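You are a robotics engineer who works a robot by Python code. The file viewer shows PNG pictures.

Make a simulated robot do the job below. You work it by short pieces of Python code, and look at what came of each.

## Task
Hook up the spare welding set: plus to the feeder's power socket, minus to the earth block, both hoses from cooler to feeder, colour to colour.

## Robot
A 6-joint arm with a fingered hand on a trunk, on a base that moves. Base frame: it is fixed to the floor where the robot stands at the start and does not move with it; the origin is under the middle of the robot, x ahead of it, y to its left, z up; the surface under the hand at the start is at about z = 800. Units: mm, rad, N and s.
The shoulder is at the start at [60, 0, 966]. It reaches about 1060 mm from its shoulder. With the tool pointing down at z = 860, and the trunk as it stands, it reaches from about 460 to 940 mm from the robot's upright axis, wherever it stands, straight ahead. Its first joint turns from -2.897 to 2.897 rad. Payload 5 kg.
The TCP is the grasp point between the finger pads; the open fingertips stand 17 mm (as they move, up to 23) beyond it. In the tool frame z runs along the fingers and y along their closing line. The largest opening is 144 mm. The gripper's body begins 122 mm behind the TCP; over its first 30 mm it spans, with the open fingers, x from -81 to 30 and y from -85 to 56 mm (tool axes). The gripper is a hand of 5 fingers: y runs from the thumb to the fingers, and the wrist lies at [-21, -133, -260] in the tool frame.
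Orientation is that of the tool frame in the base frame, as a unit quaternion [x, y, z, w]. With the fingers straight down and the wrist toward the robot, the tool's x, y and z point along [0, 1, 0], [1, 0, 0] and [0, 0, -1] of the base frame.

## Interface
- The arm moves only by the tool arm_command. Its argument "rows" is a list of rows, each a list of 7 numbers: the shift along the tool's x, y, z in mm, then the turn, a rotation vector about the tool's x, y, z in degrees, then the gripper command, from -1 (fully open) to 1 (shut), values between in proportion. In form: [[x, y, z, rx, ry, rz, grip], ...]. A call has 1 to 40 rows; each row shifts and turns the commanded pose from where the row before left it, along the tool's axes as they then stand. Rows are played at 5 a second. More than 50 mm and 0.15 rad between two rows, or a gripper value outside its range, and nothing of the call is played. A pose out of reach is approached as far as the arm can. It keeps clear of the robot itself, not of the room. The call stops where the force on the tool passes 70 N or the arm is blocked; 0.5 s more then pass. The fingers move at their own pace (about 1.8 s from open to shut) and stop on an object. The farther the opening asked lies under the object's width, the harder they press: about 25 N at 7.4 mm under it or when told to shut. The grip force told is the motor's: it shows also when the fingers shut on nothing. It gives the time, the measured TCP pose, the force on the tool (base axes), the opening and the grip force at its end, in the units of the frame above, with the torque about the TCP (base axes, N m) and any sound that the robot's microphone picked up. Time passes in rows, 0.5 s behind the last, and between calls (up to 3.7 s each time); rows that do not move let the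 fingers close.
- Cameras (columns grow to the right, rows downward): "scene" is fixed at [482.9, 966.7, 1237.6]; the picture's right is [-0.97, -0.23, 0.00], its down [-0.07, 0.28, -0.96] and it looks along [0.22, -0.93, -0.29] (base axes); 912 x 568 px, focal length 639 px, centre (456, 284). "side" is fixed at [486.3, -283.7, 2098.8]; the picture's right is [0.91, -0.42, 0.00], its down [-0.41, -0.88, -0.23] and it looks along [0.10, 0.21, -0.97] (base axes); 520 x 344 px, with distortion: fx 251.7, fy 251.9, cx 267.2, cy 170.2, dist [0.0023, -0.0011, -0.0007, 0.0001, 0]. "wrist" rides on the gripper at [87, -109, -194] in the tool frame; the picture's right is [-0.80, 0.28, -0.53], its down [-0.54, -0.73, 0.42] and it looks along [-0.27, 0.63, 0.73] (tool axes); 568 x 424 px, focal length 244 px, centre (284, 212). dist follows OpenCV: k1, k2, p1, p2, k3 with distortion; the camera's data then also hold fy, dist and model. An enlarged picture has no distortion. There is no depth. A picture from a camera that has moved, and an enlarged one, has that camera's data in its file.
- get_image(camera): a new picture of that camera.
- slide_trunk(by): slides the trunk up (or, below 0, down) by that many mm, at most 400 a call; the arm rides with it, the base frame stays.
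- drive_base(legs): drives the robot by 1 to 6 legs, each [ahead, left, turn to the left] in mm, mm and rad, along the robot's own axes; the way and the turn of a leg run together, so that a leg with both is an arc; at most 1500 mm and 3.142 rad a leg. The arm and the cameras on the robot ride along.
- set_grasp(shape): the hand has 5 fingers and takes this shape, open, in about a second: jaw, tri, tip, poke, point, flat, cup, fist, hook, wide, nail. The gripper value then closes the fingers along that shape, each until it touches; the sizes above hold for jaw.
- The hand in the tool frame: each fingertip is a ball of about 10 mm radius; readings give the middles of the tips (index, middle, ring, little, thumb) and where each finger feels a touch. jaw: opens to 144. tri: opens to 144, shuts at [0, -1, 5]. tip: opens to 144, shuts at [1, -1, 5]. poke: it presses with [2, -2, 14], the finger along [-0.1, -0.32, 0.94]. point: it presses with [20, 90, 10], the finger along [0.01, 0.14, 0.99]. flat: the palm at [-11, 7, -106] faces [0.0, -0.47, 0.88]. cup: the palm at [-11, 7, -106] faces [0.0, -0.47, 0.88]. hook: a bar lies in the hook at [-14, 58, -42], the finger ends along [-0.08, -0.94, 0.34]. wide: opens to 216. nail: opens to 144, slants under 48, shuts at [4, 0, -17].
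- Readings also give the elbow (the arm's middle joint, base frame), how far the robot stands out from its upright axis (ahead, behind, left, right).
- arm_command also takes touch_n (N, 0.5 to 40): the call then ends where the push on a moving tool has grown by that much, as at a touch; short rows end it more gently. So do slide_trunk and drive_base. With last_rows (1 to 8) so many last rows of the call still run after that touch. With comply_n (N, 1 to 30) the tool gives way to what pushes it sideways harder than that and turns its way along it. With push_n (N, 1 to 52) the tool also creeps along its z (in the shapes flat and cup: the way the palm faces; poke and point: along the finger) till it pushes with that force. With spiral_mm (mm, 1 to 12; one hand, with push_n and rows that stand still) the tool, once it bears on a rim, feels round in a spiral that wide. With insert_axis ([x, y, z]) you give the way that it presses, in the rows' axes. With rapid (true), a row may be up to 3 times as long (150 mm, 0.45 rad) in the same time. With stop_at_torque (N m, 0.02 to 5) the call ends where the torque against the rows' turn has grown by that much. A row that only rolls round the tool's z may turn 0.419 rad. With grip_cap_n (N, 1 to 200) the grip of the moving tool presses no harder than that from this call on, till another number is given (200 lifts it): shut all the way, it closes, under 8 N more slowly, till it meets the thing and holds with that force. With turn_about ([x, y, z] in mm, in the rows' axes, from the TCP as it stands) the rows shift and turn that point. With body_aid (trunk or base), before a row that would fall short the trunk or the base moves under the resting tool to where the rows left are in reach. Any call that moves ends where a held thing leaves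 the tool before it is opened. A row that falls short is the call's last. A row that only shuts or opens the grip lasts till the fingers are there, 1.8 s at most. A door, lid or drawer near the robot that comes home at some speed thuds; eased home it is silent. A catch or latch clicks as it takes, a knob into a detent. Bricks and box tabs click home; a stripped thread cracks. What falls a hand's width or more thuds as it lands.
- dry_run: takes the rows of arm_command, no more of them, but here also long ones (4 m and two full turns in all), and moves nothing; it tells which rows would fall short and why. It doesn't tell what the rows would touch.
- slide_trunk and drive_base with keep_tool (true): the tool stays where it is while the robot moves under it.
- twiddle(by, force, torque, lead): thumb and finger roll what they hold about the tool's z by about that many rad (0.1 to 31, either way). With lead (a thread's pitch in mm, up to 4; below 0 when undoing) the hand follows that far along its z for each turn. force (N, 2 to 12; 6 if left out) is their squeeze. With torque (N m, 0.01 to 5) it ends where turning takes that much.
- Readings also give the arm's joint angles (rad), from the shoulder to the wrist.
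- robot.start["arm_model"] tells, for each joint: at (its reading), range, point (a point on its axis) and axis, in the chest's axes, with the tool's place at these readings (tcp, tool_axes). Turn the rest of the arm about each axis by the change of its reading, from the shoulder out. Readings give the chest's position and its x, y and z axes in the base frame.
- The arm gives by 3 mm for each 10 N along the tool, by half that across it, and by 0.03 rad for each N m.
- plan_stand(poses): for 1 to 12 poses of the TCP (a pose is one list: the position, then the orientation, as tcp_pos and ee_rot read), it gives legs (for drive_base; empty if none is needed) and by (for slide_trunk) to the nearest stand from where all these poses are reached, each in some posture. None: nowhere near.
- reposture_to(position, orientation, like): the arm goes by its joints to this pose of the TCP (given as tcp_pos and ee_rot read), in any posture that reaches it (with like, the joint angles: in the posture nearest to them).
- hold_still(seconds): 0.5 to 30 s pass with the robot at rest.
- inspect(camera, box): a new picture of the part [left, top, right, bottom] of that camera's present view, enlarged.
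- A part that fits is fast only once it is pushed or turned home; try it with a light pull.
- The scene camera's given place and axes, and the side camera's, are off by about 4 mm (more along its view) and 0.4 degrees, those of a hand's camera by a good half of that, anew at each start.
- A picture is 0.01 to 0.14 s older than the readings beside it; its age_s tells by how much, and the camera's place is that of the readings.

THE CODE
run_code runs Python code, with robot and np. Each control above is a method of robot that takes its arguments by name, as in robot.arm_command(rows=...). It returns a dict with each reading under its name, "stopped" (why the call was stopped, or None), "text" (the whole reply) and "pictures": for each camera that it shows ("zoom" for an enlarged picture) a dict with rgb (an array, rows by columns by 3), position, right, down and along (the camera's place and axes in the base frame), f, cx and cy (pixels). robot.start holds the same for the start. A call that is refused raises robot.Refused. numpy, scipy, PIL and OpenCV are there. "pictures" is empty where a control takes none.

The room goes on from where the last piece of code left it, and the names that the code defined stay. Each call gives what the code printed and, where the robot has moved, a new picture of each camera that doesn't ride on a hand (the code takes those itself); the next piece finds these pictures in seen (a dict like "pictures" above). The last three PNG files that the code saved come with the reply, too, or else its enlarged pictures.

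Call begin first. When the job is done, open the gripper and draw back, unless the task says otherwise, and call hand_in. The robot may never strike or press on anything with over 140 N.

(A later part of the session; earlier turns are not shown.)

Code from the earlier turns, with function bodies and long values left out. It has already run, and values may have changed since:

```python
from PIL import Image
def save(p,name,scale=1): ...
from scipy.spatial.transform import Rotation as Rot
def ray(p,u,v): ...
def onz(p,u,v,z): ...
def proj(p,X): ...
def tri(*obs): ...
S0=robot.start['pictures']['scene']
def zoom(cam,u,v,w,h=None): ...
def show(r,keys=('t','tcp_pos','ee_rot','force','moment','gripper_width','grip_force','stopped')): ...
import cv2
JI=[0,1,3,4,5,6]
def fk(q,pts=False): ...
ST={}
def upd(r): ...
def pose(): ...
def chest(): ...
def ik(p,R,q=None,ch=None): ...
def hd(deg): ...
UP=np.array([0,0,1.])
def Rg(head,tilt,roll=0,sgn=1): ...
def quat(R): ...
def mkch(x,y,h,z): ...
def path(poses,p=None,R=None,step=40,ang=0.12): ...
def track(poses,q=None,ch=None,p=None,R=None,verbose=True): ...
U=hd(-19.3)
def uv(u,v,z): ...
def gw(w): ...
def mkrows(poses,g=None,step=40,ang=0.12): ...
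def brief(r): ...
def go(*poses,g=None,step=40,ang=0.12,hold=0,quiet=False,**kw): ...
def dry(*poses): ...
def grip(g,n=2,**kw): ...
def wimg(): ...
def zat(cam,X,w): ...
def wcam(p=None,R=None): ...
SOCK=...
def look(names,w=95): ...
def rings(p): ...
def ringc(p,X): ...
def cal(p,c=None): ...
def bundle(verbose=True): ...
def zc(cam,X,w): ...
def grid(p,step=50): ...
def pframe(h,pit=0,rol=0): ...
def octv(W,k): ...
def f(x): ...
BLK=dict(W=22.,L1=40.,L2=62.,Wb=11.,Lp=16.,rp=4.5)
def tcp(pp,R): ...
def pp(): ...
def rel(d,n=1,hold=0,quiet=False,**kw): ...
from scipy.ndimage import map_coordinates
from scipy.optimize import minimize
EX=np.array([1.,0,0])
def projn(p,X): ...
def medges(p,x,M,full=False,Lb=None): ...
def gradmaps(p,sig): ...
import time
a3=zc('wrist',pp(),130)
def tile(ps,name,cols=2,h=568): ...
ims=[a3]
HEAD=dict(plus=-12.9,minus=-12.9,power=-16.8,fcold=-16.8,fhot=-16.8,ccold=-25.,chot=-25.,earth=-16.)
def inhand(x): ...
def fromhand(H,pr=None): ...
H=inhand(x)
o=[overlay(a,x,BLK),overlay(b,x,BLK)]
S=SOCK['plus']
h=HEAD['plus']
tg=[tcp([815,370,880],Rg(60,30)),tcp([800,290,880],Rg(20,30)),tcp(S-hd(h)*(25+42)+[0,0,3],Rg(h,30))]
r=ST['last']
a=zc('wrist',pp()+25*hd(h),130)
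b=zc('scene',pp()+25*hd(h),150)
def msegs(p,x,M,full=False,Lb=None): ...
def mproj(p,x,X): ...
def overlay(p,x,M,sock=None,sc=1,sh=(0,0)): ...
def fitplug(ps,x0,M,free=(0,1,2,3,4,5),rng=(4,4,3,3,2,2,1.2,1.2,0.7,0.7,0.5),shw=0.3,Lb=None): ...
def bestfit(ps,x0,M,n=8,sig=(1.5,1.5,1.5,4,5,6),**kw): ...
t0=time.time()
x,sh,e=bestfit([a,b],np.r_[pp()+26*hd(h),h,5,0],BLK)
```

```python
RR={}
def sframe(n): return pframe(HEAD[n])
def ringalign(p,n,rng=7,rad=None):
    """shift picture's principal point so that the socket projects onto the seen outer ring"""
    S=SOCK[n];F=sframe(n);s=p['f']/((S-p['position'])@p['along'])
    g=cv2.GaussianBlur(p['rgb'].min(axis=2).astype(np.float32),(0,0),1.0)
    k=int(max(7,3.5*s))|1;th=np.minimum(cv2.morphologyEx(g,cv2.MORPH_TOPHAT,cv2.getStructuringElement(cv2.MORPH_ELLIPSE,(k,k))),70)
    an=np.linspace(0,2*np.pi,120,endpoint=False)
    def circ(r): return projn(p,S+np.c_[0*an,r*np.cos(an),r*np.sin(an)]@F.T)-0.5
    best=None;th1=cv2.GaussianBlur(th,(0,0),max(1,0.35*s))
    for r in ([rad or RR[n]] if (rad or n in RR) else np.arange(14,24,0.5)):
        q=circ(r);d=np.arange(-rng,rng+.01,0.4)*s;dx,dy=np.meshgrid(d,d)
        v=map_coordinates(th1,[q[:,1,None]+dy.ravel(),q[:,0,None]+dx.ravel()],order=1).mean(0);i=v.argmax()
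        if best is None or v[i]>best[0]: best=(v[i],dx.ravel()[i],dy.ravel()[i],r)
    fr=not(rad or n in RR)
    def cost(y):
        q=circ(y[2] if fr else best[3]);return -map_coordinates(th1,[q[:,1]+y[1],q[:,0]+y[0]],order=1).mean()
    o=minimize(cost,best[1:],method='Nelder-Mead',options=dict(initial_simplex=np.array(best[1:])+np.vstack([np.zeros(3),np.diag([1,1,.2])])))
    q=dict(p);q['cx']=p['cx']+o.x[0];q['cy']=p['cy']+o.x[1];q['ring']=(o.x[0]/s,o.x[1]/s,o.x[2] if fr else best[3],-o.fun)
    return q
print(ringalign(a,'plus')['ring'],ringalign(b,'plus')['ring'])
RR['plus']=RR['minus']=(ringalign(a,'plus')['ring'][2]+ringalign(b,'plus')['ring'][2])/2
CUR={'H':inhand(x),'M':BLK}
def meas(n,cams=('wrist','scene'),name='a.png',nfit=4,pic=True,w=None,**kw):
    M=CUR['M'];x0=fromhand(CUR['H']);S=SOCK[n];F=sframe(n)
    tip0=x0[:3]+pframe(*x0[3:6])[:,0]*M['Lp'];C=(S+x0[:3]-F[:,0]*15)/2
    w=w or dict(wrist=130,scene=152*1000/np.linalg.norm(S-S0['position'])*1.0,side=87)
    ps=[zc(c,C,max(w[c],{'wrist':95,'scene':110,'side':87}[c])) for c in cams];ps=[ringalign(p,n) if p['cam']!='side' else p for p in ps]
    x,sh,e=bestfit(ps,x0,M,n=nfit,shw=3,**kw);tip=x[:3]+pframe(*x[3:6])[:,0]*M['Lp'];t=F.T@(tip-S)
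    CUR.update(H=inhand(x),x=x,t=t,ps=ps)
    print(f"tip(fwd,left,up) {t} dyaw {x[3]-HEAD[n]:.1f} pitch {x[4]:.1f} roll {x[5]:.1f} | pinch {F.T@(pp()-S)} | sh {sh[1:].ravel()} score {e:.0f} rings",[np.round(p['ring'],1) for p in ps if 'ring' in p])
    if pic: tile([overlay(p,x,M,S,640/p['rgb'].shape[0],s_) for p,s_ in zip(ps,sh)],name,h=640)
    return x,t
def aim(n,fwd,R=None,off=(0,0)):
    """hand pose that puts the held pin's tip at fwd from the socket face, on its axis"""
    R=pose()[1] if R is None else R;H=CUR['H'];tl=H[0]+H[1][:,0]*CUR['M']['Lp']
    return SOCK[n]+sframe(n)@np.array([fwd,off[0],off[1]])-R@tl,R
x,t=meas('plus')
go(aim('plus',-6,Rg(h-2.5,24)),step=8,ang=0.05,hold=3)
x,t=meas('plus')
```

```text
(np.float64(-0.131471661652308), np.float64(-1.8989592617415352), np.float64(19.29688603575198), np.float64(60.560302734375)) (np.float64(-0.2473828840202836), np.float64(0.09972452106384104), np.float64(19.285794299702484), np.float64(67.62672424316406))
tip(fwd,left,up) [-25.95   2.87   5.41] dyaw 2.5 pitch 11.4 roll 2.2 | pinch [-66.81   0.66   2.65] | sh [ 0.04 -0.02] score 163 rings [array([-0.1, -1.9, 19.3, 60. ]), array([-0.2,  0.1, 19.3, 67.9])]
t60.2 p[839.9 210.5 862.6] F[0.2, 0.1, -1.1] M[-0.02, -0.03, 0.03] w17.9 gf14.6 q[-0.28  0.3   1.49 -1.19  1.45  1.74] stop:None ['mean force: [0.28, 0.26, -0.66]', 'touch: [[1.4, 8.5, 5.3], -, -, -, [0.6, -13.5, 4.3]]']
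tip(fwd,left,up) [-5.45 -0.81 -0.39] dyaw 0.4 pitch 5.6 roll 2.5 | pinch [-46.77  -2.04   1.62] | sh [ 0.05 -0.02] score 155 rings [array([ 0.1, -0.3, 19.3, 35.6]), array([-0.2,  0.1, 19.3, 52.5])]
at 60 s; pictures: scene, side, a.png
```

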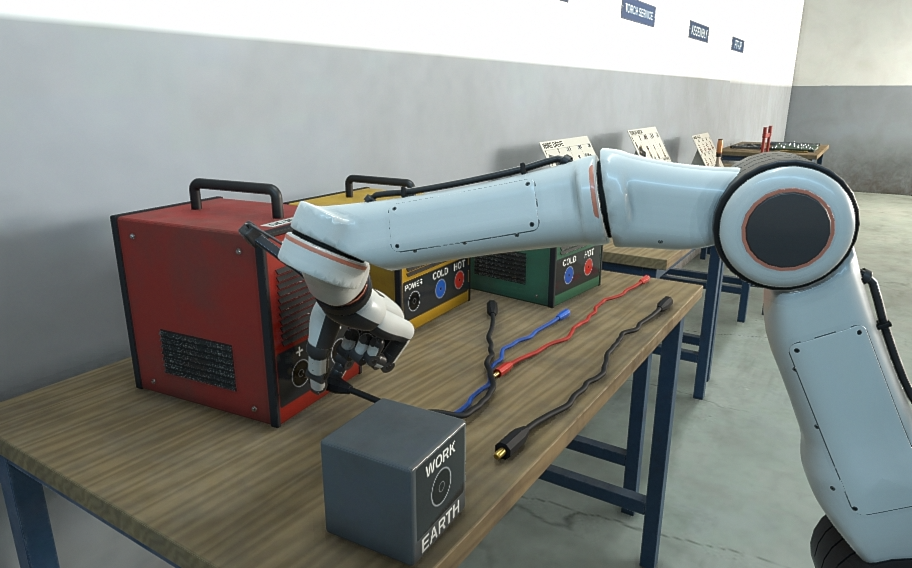

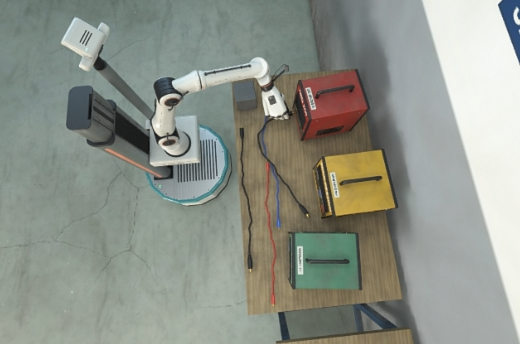

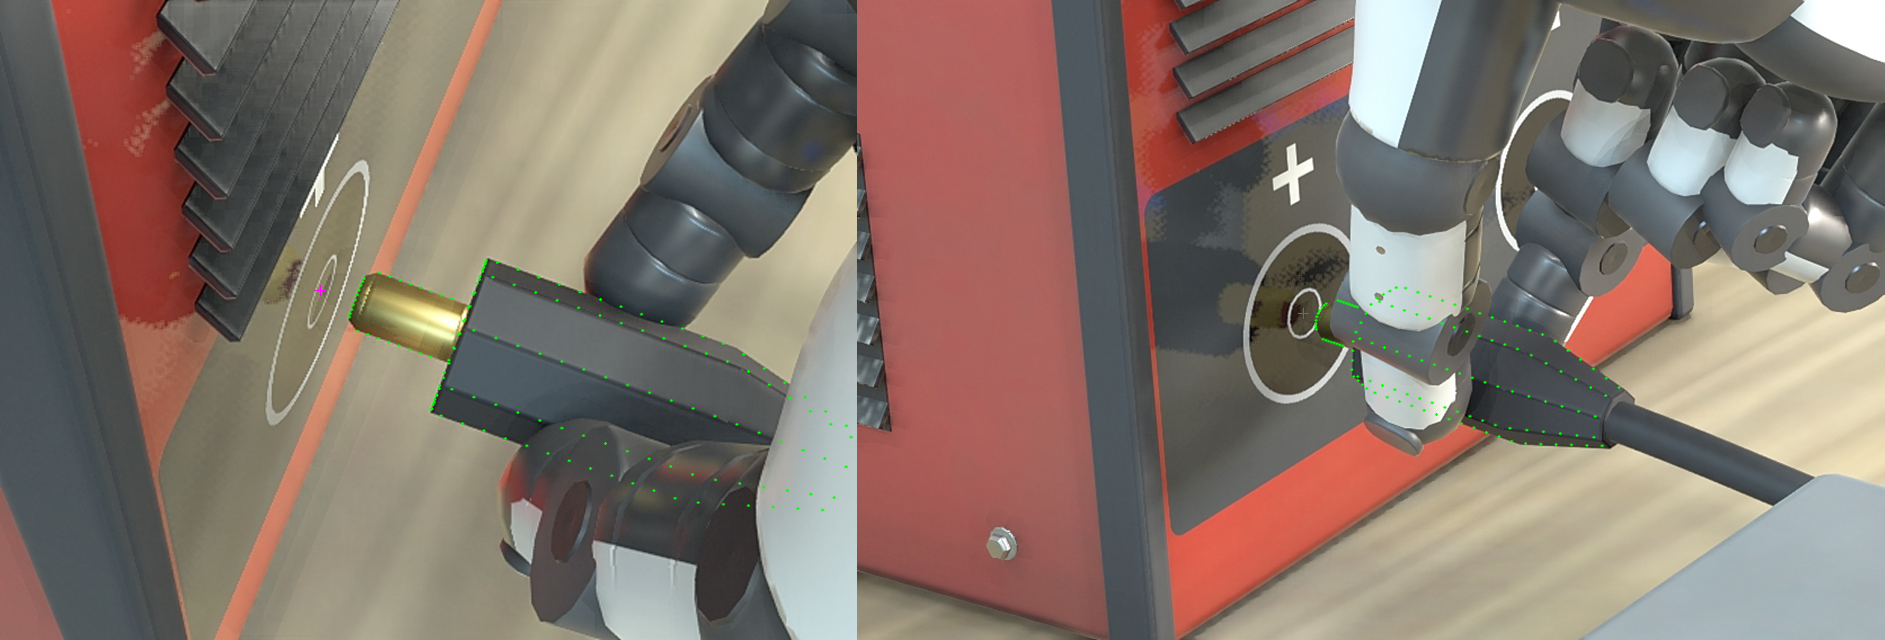

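```python
def srel(n,d,rows=1,**kw):
    r=rel(sframe(n)@np.array(d,float),n=rows,quiet=True,**kw);F=sframe(n)
    fo=np.array(r.get('mean force',r['force']) or r['force'],float)
    print(f"t{r['t']} pinch {F.T@(pp()-SOCK[n])} F(sock) {F.T@np.array(r['force'])} w{r['gripper_width']} gf{r['grip_force']} tips {r['fingertips'][0]} {r['fingertips'][4]}",[l for l in r['text'].split('\n') if l.startswith(('stopped','sound','heard','mean','the ')) or 'click' in l])
    return r
srel('plus',[2,0.8,0.4],2)
srel('plus',[10,0,0],8,touch_n=5)
x,t=meas('plus')
```

```text
t61.1 pinch [-45.3   -0.38   1.62] F(sock) [ 0.94 -0.5   0.  ] w17.9 gf14.0 tips [2.0, 15.9, 6.6] [0.8, -20.3, 4.2] []
t63.5 pinch [-36.24  -0.62   2.11] F(sock) [-1.99 -0.25  0.1 ] w17.9 gf13.9 tips [2.0, 15.9, 6.6] [0.8, -20.3, 4.2] ["stopped in row 8: the force on the tool changed by as much as was asked; the commanded pose now lies on the row's line, as far along as the tool got"]
tip(fwd,left,up) [ 4.01 -0.06 -0.17] dyaw -0.1 pitch 5.4 roll 3.2 | pinch [-36.24  -0.62   2.11] | sh [ 0.21 -0.09] score 150 rings [array([-0.6, -0.9, 19.3, 24.4]), array([-0.2,  0.1, 19.3, 36.5])]
at 64 s; pictures: scene, side, a.png
```

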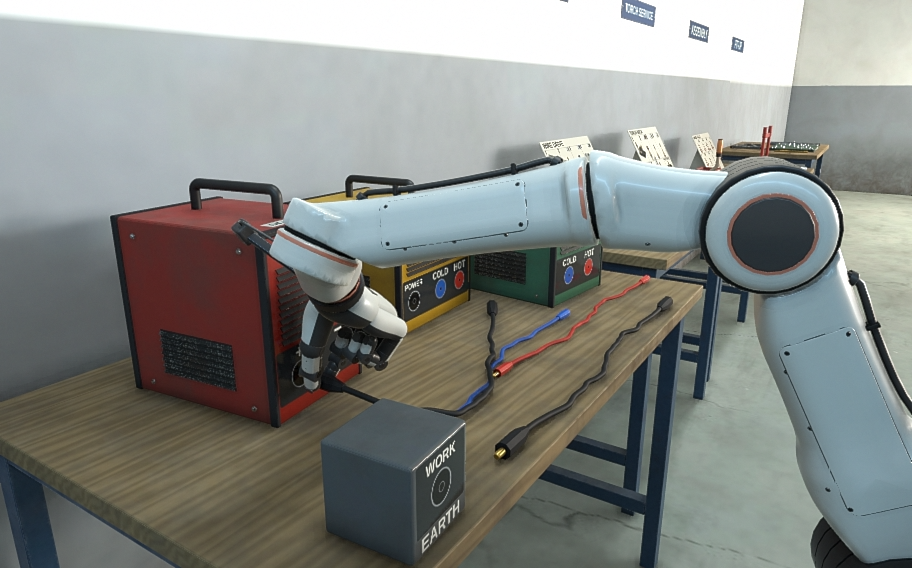

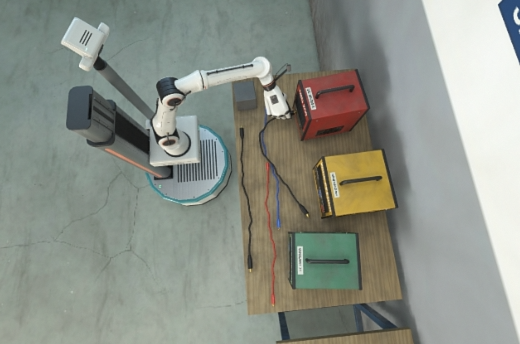

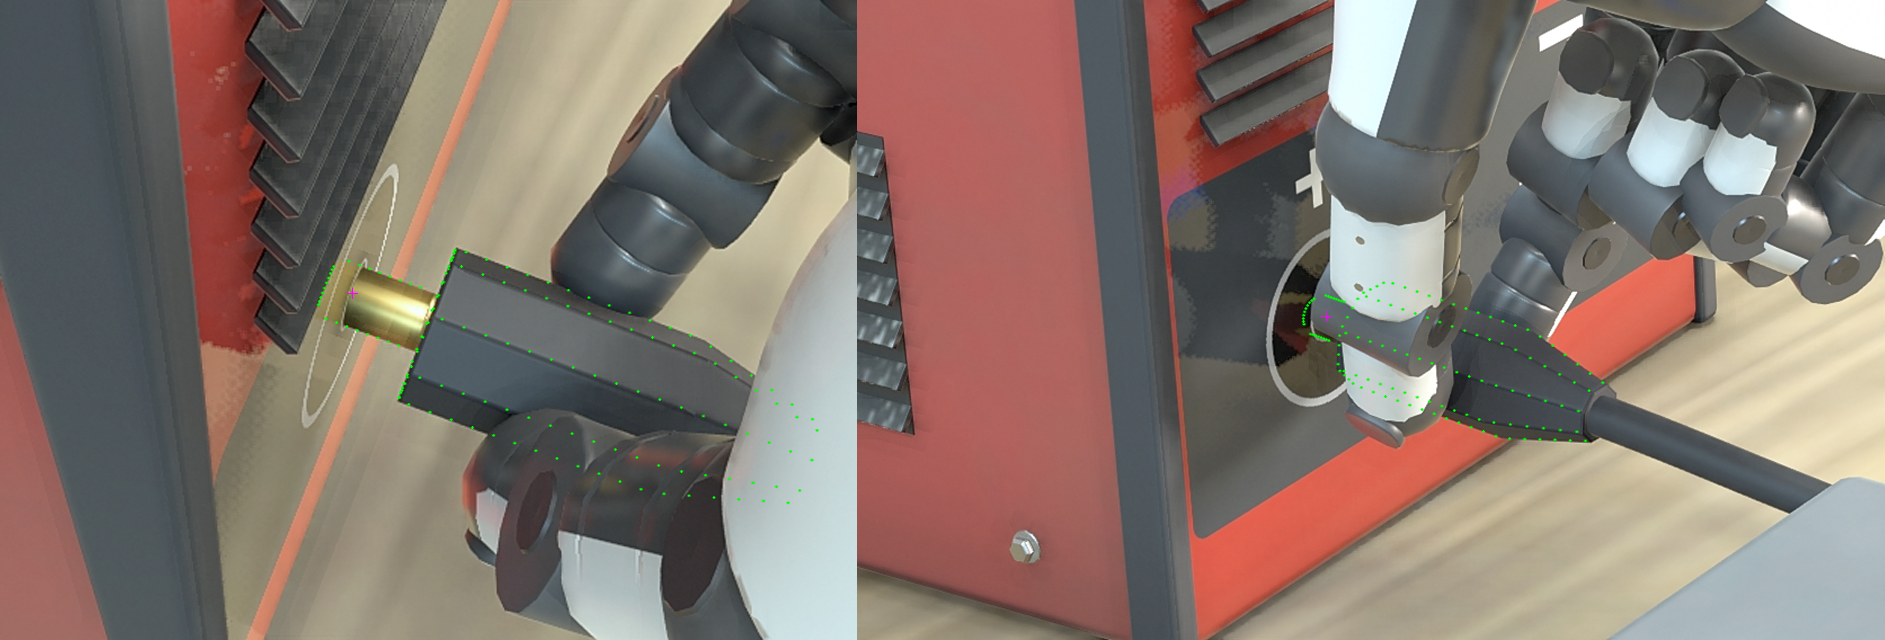

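```python
srel('plus',[0,0.3,3.3],3)
x,t=meas('plus',pic=False)
srel('plus',[14,0,0],10,touch_n=10)
x,t=meas('plus')
```

```text
t64.4 pinch [-37.19   0.4    5.21] F(sock) [-1.7  -1.11 -2.6 ] w17.9 gf14.1 tips [2.0, 15.9, 6.6] [0.8, -20.3, 4.2] []
tip(fwd,left,up) [ 3.47 -0.28 -0.56] dyaw -0.9 pitch 0.6 roll 3.2 | pinch [-37.19   0.4    5.21] | sh [ 0.17 -0.09] score 123 rings [array([ 0.6, -0.3, 19.3, 27.3]), array([-0.2,  0.1, 19.3, 36.3])]
t66.9 pinch [-29.52  -0.51   5.39] F(sock) [-4.6  -0.95 -1.  ] w18.0 gf13.9 tips [2.7, 16.9, 6.6] [0.8, -20.3, 4.2] ["stopped in row 10: the force on the tool changed by as much as was asked; the commanded pose now lies on the row's line, as far along as the tool got"]
tip(fwd,left,up) [11.15  1.64  4.75] dyaw 1.6 pitch 5.7 roll 3.3 | pinch [-29.52  -0.51   5.39] | sh [ 0.42 -0.19] score 88 rings [array([-1.3, -0.8, 19.3, 16.9]), array([-0.3,  0.2, 19.3, 22.8])]
at 67 s; pictures: scene, side, a.png
```

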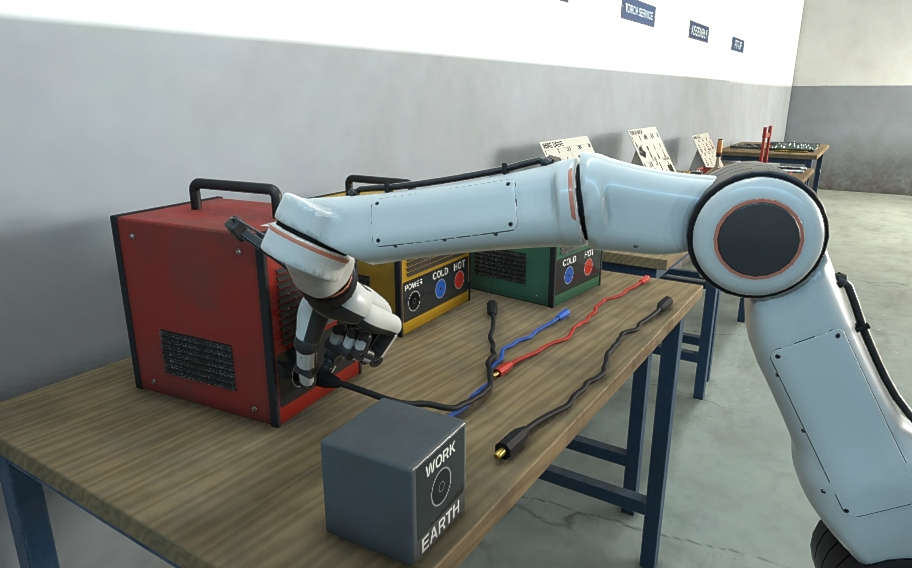

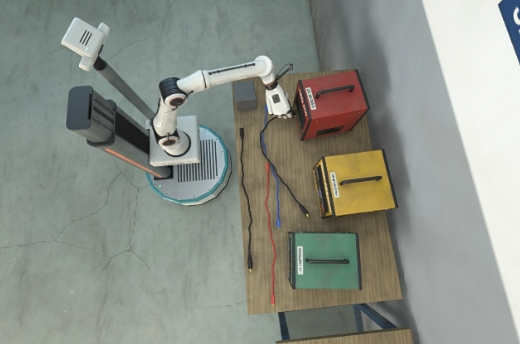

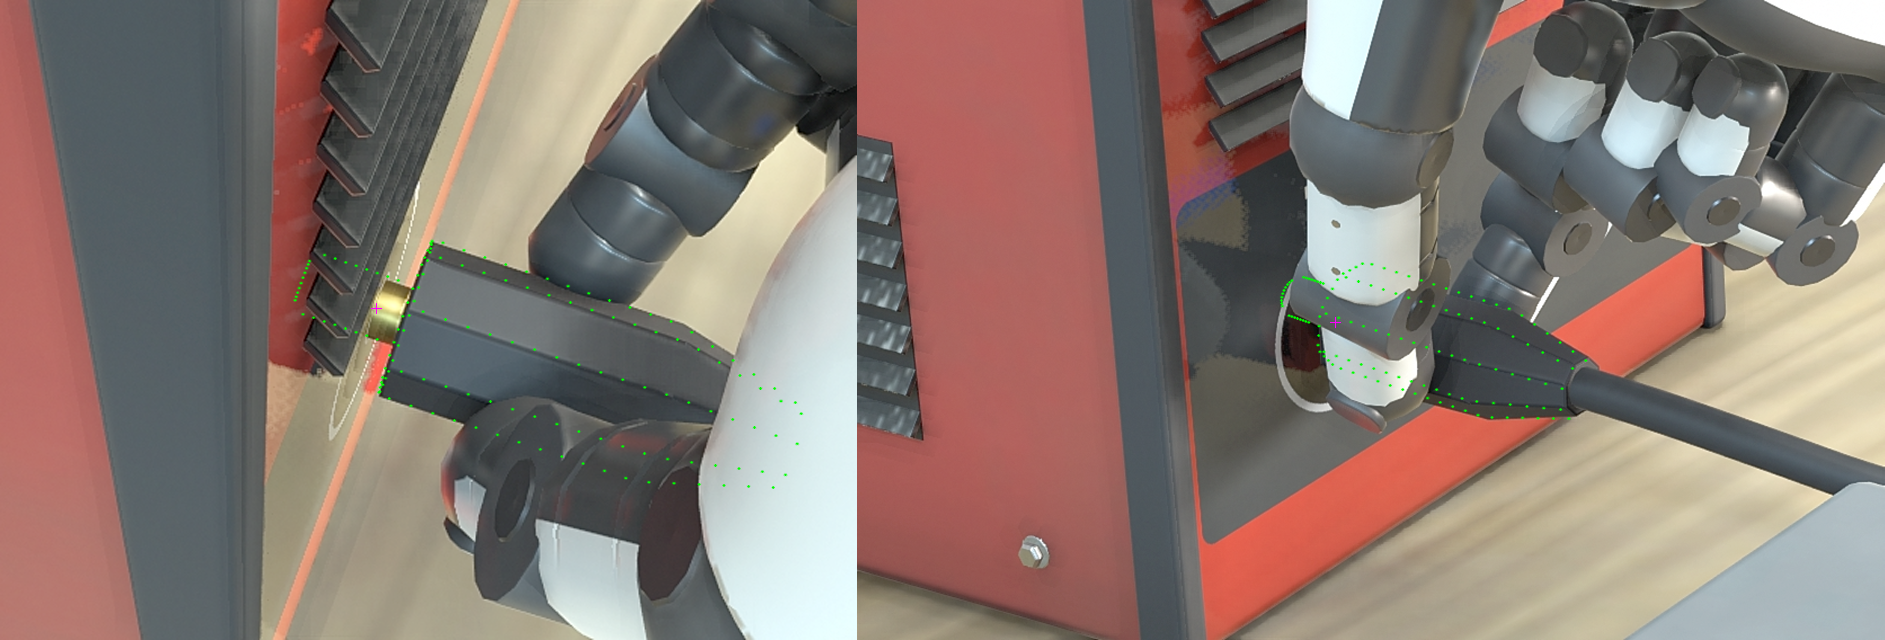

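```python
r=srel('plus',[9,0,-0.5],8,touch_n=14);print(r['text'])
x,t=meas('plus')
```

```text
t68.8 pinch [-23.99   0.42   5.69] F(sock) [-13.12  -0.95  -0.4 ] w18.1 gf14.6 tips [1.4, 17.0, 6.7] [-0.8, -19.7, 4.1] ['heard: snap']
t: 68.8
tcp_pos: [862.7, 207.8, 866.7]
ee_rot: [0.97, -0.134, 0.2, 0.027]
force: [-13.0, 2.0, -0.4]
moment: [0.02, 0.1, 0.01]
gripper_width: 18.1
grip_force: 14.6
shape: tip
fingertips: [[1.4, 17.0, 6.7], [-11.8, -1.9, -82.5], [-36.0, -6.6, -92.9], [-52.9, -7.3, -99.9], [-0.8, -19.7, 4.1]]
touch: [[1.1, 10.3, 4.3], -, -, -, [-0.7, -12.0, 3.6]]
joint angles: [-0.274, 0.374, 0.0, 1.375, -1.192, 1.491, 1.686]
elbow: [368.6, 396.0, 1130.7]
joints allow a turn about the tool's z of: [1.047, -1.222]
trunk travel left (down, up): [-225.0, 365.0]
robot x, y, heading: [148.1, 426.4, -0.334]
stands out: [764.0, 319.0, 319.0, 319.0]
chest position: [148.6, 424.8, 815.8]
chest axes: [[0.9443, -0.3291, -0.0004], [0.3291, 0.9443, -0.0005], [0.0006, 0.0004, 1.0]]
heard: snap
tip(fwd,left,up) [14.87  2.17  4.94] dyaw 1.2 pitch 4.9 roll 3.1 | pinch [-23.99   0.42   5.69] | sh [ 0.16 -0.08] score 76 rings [array([ 0.4, -0.8, 19.3,  8. ]), array([-0.2,  0.3, 19.3, 16.7])]
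at 69 s; pictures: scene, side, a.png
```

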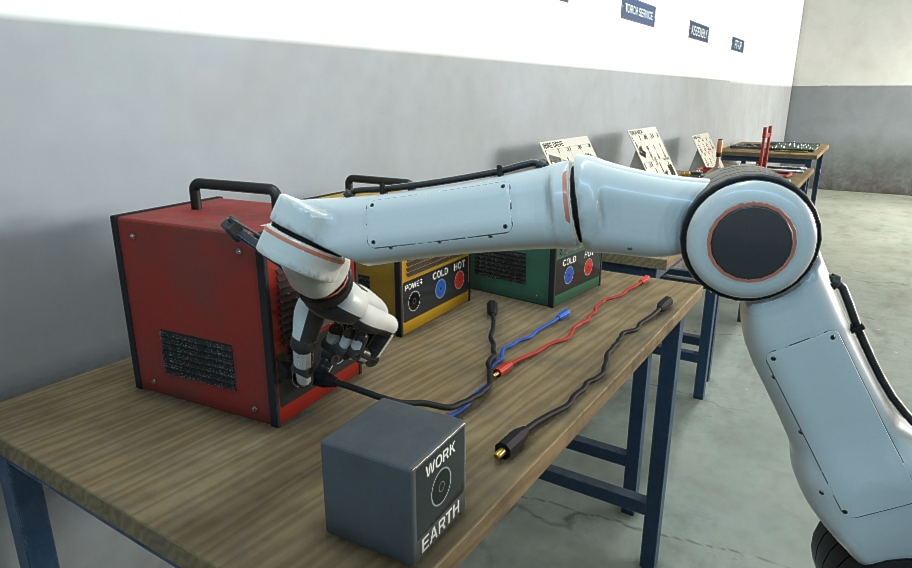

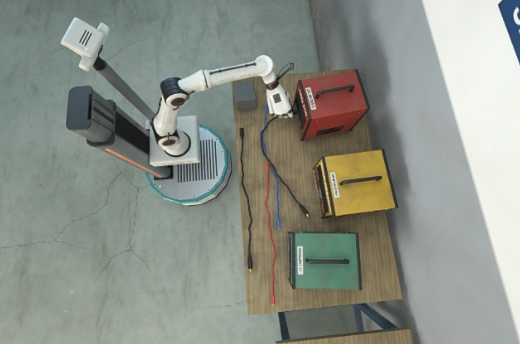

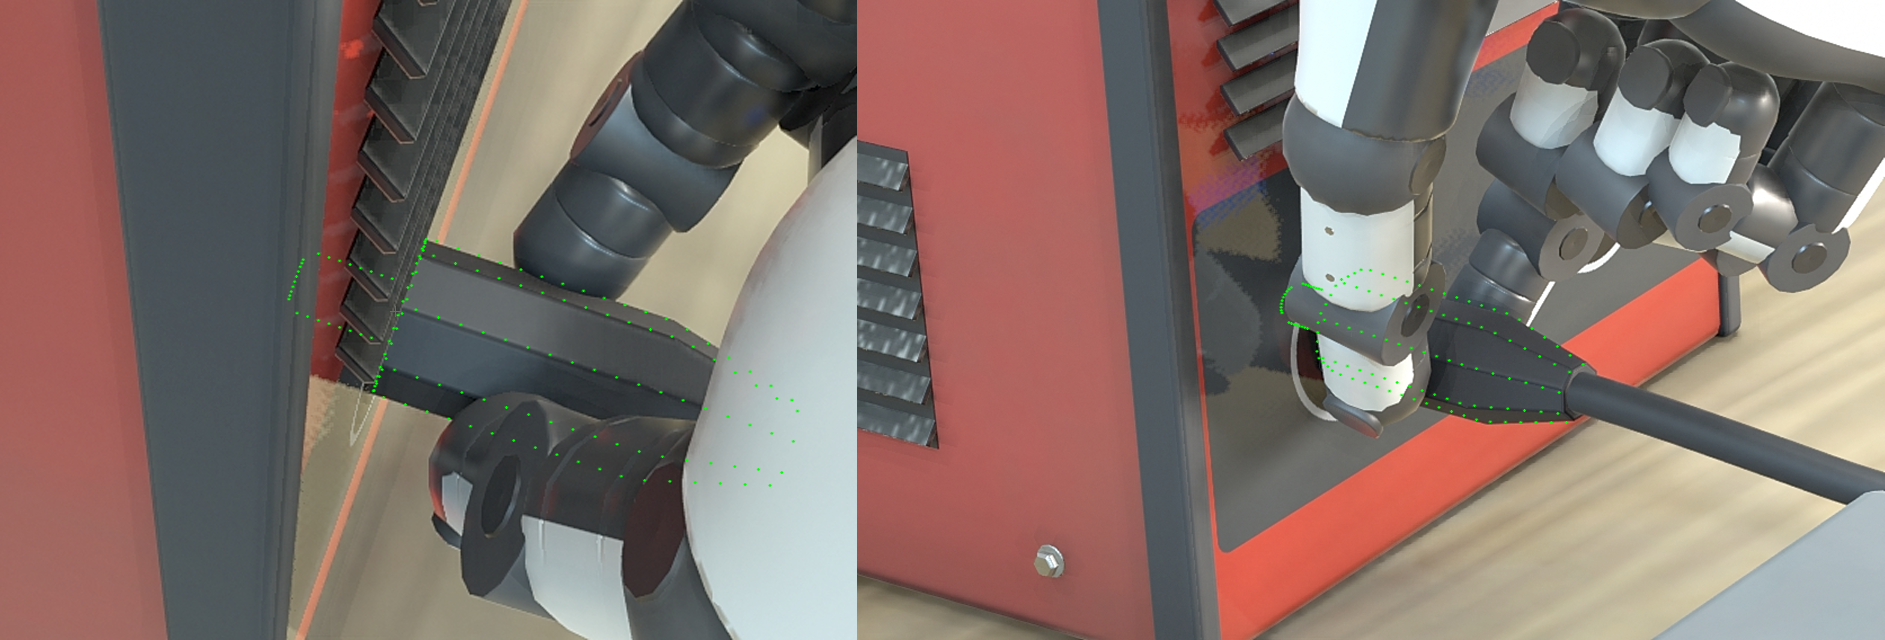

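```python
for i in range(5):
    r=srel('plus',[-1.3,0,0],1,hold=2)
    if (sframe('plus').T@np.array(r['force']))[0]>5: break
a=zc('wrist',SOCK['plus']-20*hd(h),110);save(a,'a.png')
```

```text
t69.4 pinch [-24.07   0.39   5.7 ] F(sock) [-12.31  -1.79  -1.  ] w18.1 gf14.8 tips [1.4, 17.0, 6.7] [-0.8, -19.7, 4.1] ['mean force: [-11.97, 1.73, -0.37]']
t70.1 pinch [-24.5   0.5   5.8] F(sock) [-8.91 -1.84 -1.3 ] w18.1 gf13.6 tips [1.4, 17.0, 6.7] [1.1, -20.6, 4.2] ['mean force: [-8.98, 0.15, -1.57]']
t70.8 pinch [-25.49  -0.53   5.  ] F(sock) [-6.69 -0.81 -2.1 ] w18.1 gf14.1 tips [1.4, 17.0, 6.7] [1.1, -20.6, 4.2] ['mean force: [-5.66, 0.47, -1.29]']
t71.5 pinch [-25.85  -0.73   5.01] F(sock) [-3.7   0.49 -1.5 ] w18.6 gf13.6 tips [0.9, 16.6, 5.4] [2.2, -21.0, 4.2] ['mean force: [-3.68, 0.69, -1.76]']
t72.2 pinch [-25.78  -0.5    5.92] F(sock) [ 0.4  -0.83 -0.9 ] w17.8 gf14.0 tips [0.9, 16.6, 5.4] [2.2, -21.0, 4.2] ['mean force: [-0.29, 0.05, -1.3]']
at 72 s; pictures: scene, side, a.png
```

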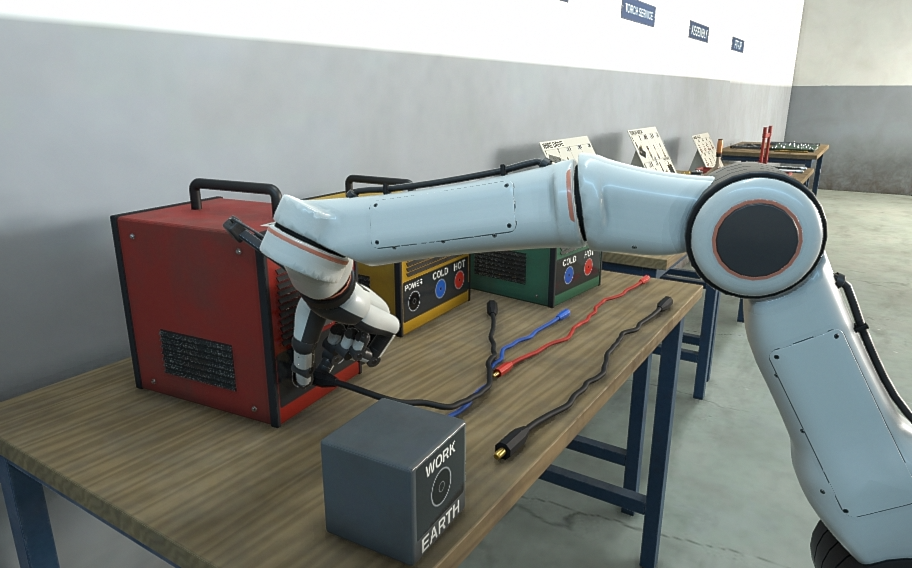

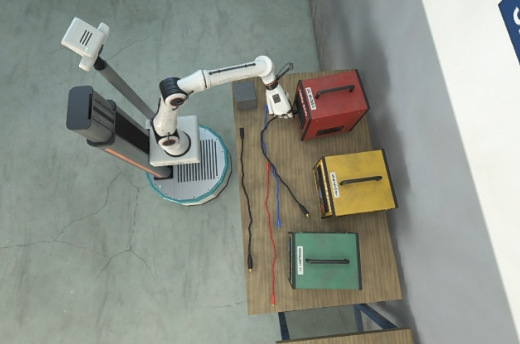

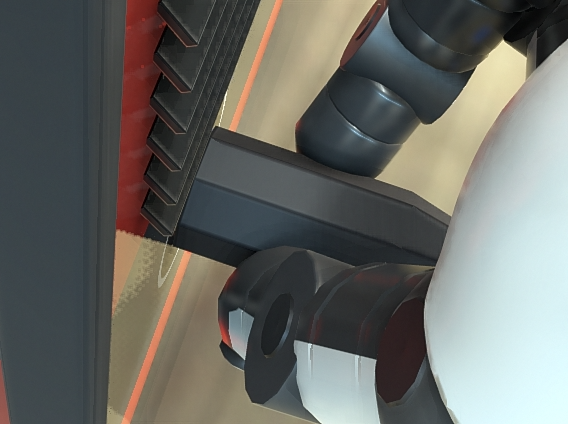

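```python
def ffwd(n,r):
    import re
    m=re.search(r'mean force: (\[.*?\])',r['text']);f=np.array(eval(m.group(1)) if m else r['force']);return sframe(n).T@f
k=0
for i in range(4):
    r=srel('plus',[-1.3,0,0],1,hold=3);k+=1
    if ffwd('plus',r)[0]>6: break
a=zc('wrist',SOCK['plus']-20*hd(h),110)
held=ffwd('plus',r)[0]>5
srel('plus',[1.3*k,0,0],2,hold=2)
if held:
    grip(gw(40),3)
    srel('plus',[-25,0,45],5)
    go(tcp(pp()-hd(h)*40+[0,0,60],Rg(h,30)),hold=1)
b=zc('scene',SOCK['plus']-20*hd(h),150);c=zc('wrist',SOCK['plus']-20*hd(h),110)
tile([a,b,c],'a.png',cols=3,h=424)
```

```text
t73.1 pinch [-26.15  -0.27   5.91] F(sock) [ 3.31 -0.58 -0.8 ] w17.8 gf13.7 tips [0.9, 16.6, 5.4] [2.2, -21.0, 4.2] ['mean force: [2.79, -1.0, -0.77]']
t74.0 pinch [-26.97   0.67   5.22] F(sock) [ 7.23 -0.19 -0.1 ] w17.8 gf13.9 tips [0.9, 16.6, 5.4] [2.2, -21.0, 4.2] ['mean force: [6.38, -1.62, -0.8]']
t74.9 pinch [-26.12   0.45   5.71] F(sock) [ 1.15  0.37 -0.2 ] w17.8 gf13.7 tips [0.9, 16.6, 5.4] [2.2, -21.0, 4.2] ['mean force: [1.38, -0.78, -0.29]']
t76.9 p[860.4 208.4 866.7] F[-0.1, -0.4, 0.3] M[0.03, -0.02, 0.01] w39.9 gf0.0 q[-0.27  0.36  1.4  -1.19  1.48  1.7 ] stop:None ['mean force: [0.26, -0.15, 0.15]']
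t78.3 pinch [-50.92   1.33  50.72] F(sock) [0.32 0.38 1.2 ] w39.9 gf0.0 tips [0.0, 30.1, 6.2] [0.9, -32.5, 3.3] []
t79.3 p[796.6 222.6 971.6] F[-0.2, 0.2, -0.4] M[-0.01, 0.02, -0.01] w39.9 gf0.0 q[-0.3   0.07  1.54 -1.2   1.48  1.65] stop:None []
at 79 s; pictures: scene, side, a.png
```

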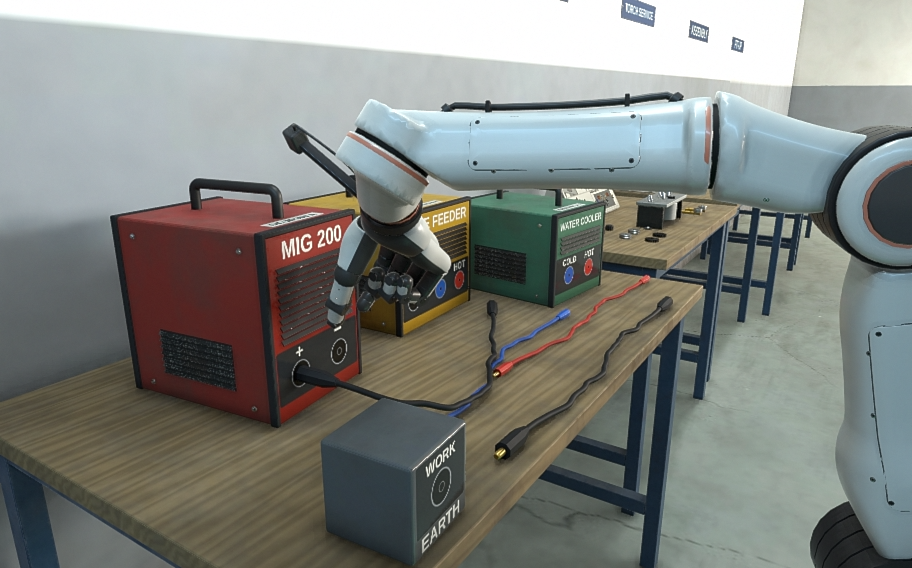

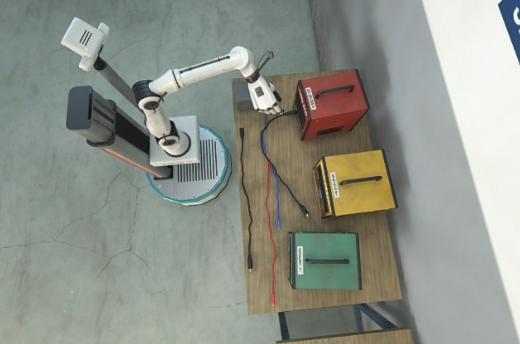

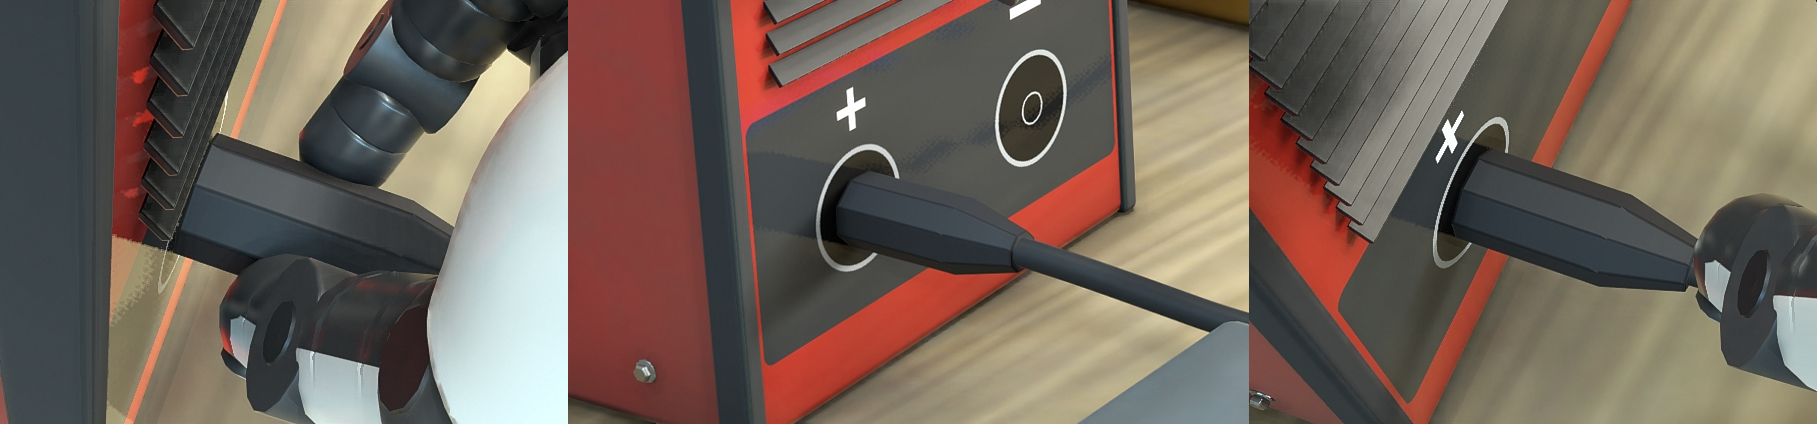

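```python
def drive_to(v,u=0,hdg=-19.3):
    x,y,h=ST['robot x, y, heading'];d=uv(u,v,0)[:2]-[x,y]
    leg=[float(d@[np.cos(h),np.sin(h)]),float(d@[-np.sin(h),np.cos(h)]),0.0]
    r=upd(robot.drive_base(legs=[leg]));brief(r);print(r['robot x, y, heading'])
go((uv(580,440,1030),Rg(40,10)),(uv(560,430,1030),Rg(71,0)),g=gw(44))
drive_to(100)
go((uv(600,60,1000),Rg(71,0)),hold=2)
w=wimg();d=zc('side',[700,-100,810],190);s=zc('scene',[700,-100,810],300)
tile([grid(cv2.resize(w['rgb'],None,fx=1.5,fy=1.5)),grid(cv2.resize(d['rgb'],None,fx=1.85,fy=1.85))],'a.png',h=636);save(s,'b.png')
```

```text
t82.4 p[ 670.7  221.3 1030. ] F[-0.7, 0.0, 0.5] M[0.01, 0.0, 0.0] w43.2 gf0.1 q[ 0.11 -0.18  1.55 -0.3   1.33 -0.49] stop:None []
t84.7 p[ 556.1 -110.8 1030.1] F[-0.4, 0.0, 0.0] M[0.0, 0.01, 0.02] w43.2 gf0.1 q[ 0.11 -0.18  1.55 -0.3   1.33 -0.49] stop:None []
[28.3, 93.0, -0.333]
t85.8 p[ 585.1 -140.2  999.7] F[0.1, -0.7, -1.3] M[0.01, 0.03, -0.01] w43.3 gf0.1 q[ 0.15 -0.09  1.53 -0.24  1.25 -0.52] stop:None ['mean force: [0.53, -0.07, 0.12]']
at 86 s; pictures: scene, side, a.png, b.png
```

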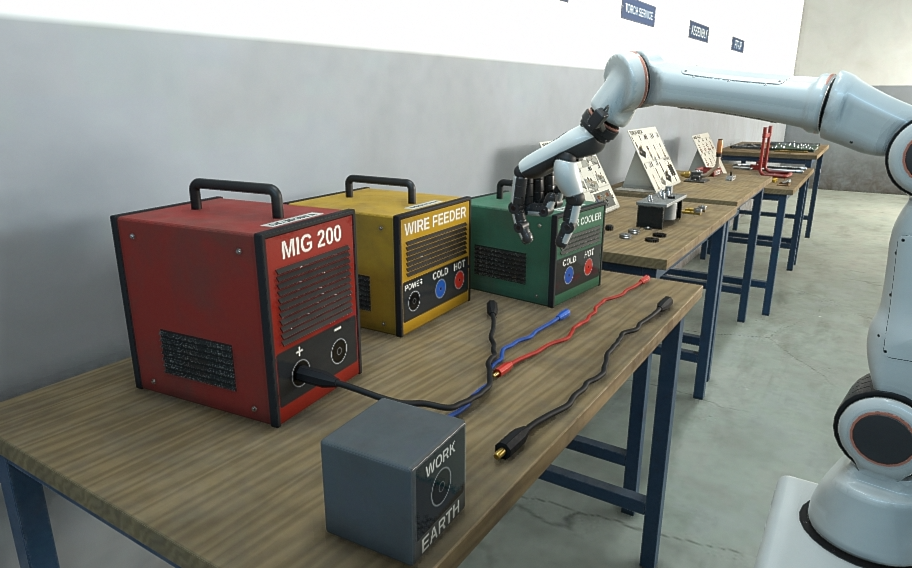

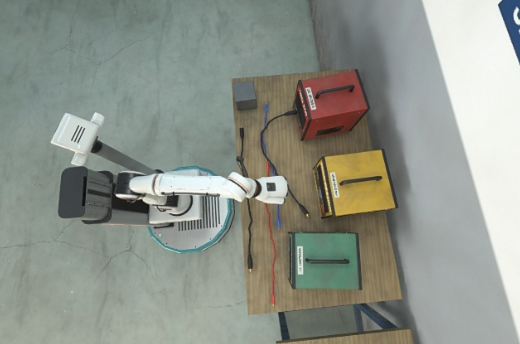

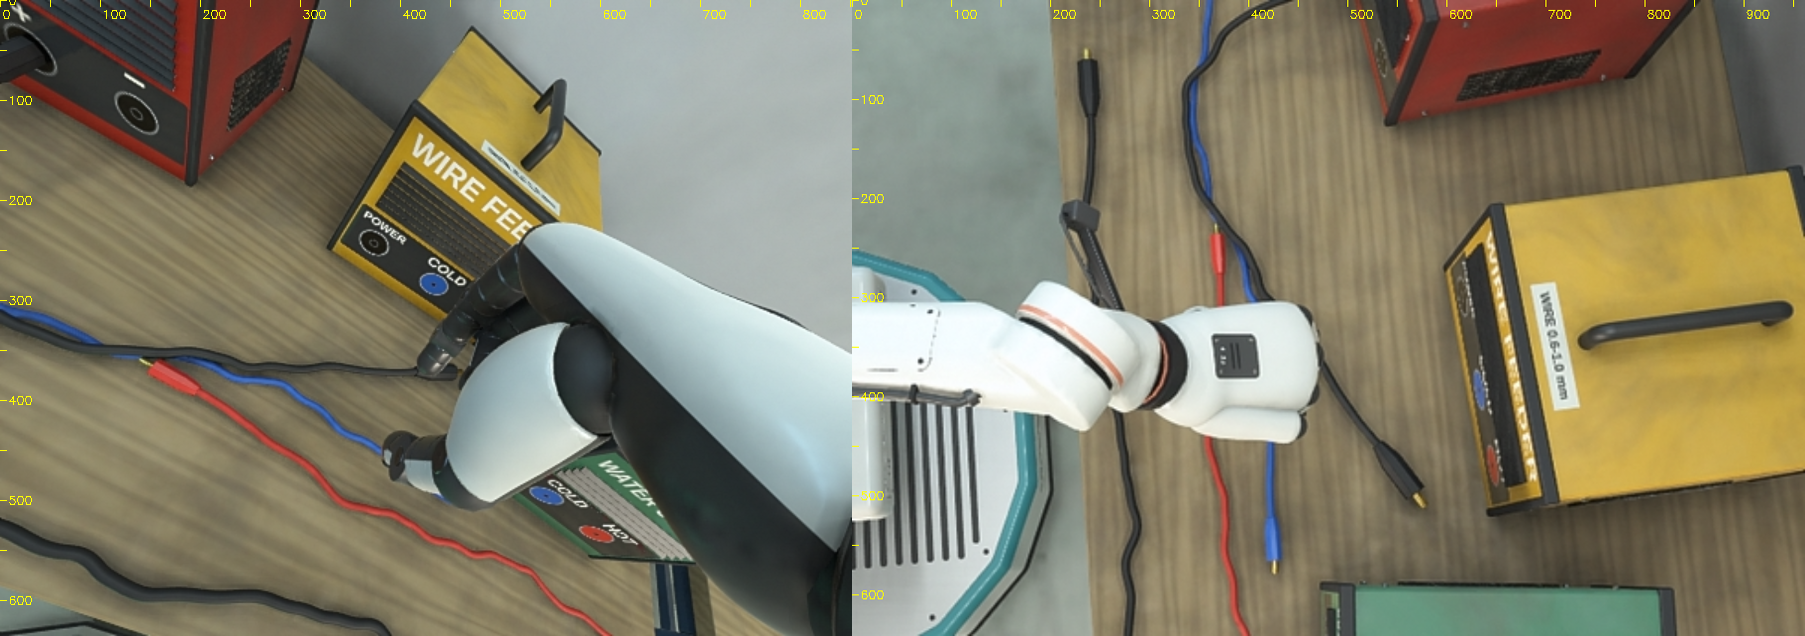

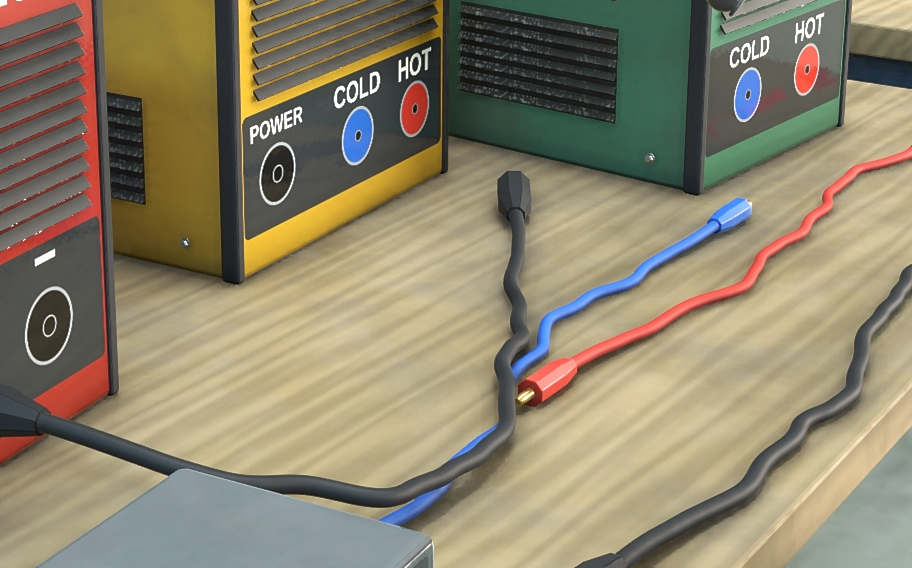

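```python
def mkbox(fl,fr,depth,hgt):
    fl=np.array([*fl,800.]);fr=np.array([*fr,800.]);l=fl-fr;w=np.linalg.norm(l);l/=w;n=np.array([l[1],-l[0],0])
    B=np.c_[n,l,UP];c=(fl+fr)/2
    return [(c+n*depth/2+UP*hgt/2,B,np.array([depth/2+4,w/2+2,hgt/2]))]+([(c+n*depth/2+UP*(hgt+25),B,np.array([depth*0.33,10,27]))] if hgt>150 else [])
BOX=dict(mig=mkbox((903,262),(856,60),290,266),feed=mkbox((843,-108),(766,-354),290,226),cool=mkbox((583,-338),(487,-540),260,193),earth=mkbox((639,477),(610,376),106,107))
def hspheres(w):
    a=w/2
    return [('idx',(1,a+10,5),10),('idx',(3,a*.9+25,-18),12),('idx',(5,a*.6+36,-52),13),('idx',(9,a*.3+43,-85),12),('mcp',(12,50,-120),15),
    ('thb',(0,-a-10,4),10),('thb',(0,-a*.8-26,-28),13),('thb',(0,-a*.5-48,-80),16),('thb',(5,-58,-120),27),
    ('mcp',(-13,48,-120),14),('mcp',(-38,45,-118),14),('mcp',(-64,38,-118),15),('pip',(-13,40,-55),13),('pip',(-38,35,-58),13),('pip',(-64,28,-68),13),
    ('dip',(-13,5,-50),12),('dip',(-37,3,-55),12),('dip',(-57,0,-65),12),('palm',(-25,0,-150),35),('palm',(5,0,-150),28),('palm',(-55,0,-145),27),('palm',(-21,-60,-185),42),
    ('wrist',(-21,-95,-215),40),('wrist',(-21,-133,-260),58),('cam',(87,-109,-194),24),('cam',(55,-110,-210),14)]
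def clear1(p,R,q=None,w=40,ch=None):
    S=[(n,p+R@np.array(c,float),r) for n,c,r in hspheres(w)]
    if q is not None:
        c,C=ch or chest();P=fk(q,True)[2]@C.T+c
        S+=[('fore',P[4]+(P[3]-P[4])*t,52) for t in np.linspace(0,1,6)]+[('elbow',P[2],75)]
    out={}
    for bn,bs in BOX.items():
        out[bn]=min((np.linalg.norm(np.maximum(np.abs(B.T@(c-bc))-hs,0))-r,n) for bc,B,hs in bs for n,c,r in S)
    out['table']=min([(c[2]-800-r,n) for n,c,r in S if n not in('idx','thb') and c@U>428-r]+[(999,'')])
    return out
def check(poses,w=40,p=None,R=None,q=None,ch=None):
    q=np.array(ST['joint angles'] if q is None else q,float);best={};mx=0;me=0;m6=9
    for a,B in path(poses,p,R,step=30,ang=0.15):
        q1,e=ik(a,B,q,ch);mx=max(mx,np.abs(q1-q).max());me=max(me,e);q=q1;m6=min(m6,abs(q[5]))
        for k,v in clear1(a,B,q,w,ch).items(): best[k]=min(best.get(k,(9999,'')),v)
    print('q',q[JI],'maxdq %.2f ikerr %.1f min|j6| %.2f'%(mx,me,m6),{k:(round(v[0]),v[1]) for k,v in best.items() if v[0]<80})
    return q
t_=onz(d,(1424-852)/1.85,505/1.85,811.5);b_=onz(d,(1380-852)/1.85,446/1.85,811.5);hh=np.degrees(np.arctan2(*(t_-b_)[1::-1]));print(t_,b_,hh)
gp=t_-hd(hh)*46
R=Rg(hh,15,0,-1)
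check([tcp(gp+[-30,30,110],R),tcp(gp+[0,0,3],R)])
tg=[tcp(gp+[-45,-15,130],R)];check(tg);go(*tg,hold=2)
a=zc('wrist',gp+hd(hh)*5,110);b=zc('scene',gp,110)
x,sh,e=bestfit([a,b],np.r_[t_-16*hd(hh),hh,0,0],BLK,free=(0,1,3),sig=(3,3,0,3,0,0),n=10,shw=0.05);print(x,sh,e)
tile([overlay(a,x,BLK,None,1.5),overlay(b,x,BLK,None,1,sh[1])],'a.png')
```

```text
[ 699.93 -306.14  811.5 ] [ 686.2  -235.41  811.5 ] -79.0106816883677
q [ 0.26  0.33  1.49  0.21  0.85 -1.33] maxdq 0.16 ikerr 0.0 min|j6| 0.85 {'feed': (32, 'mcp'), 'cool': (60, 'wrist'), 'table': (59, 'dip')}
q [ 0.33  0.24  1.3   0.06  1.2  -1.38] maxdq 0.14 ikerr 0.0 min|j6| 1.18 {'feed': (75, 'pip'), 'cool': (48, 'dip')}
t88.1 p[ 646.  -276.9  948.6] F[-0.1, -0.1, -0.2] M[-0.01, -0.02, 0.0] w43.3 gf0.0 q[ 0.33  0.24  1.3   0.06  1.19 -1.37] stop:None ['mean force: [0.21, -0.22, -0.08]']
   err [-0.54 -1.62  2.09] [-0.08 -0.16 -0.33]
[ 699.   -292.88  811.5   -80.91    0.      0.  ] [[-0.    0.  ]
 [-3.26 -2.94]] 98.56770555911315
at 88 s; pictures: scene, side, a.png
```

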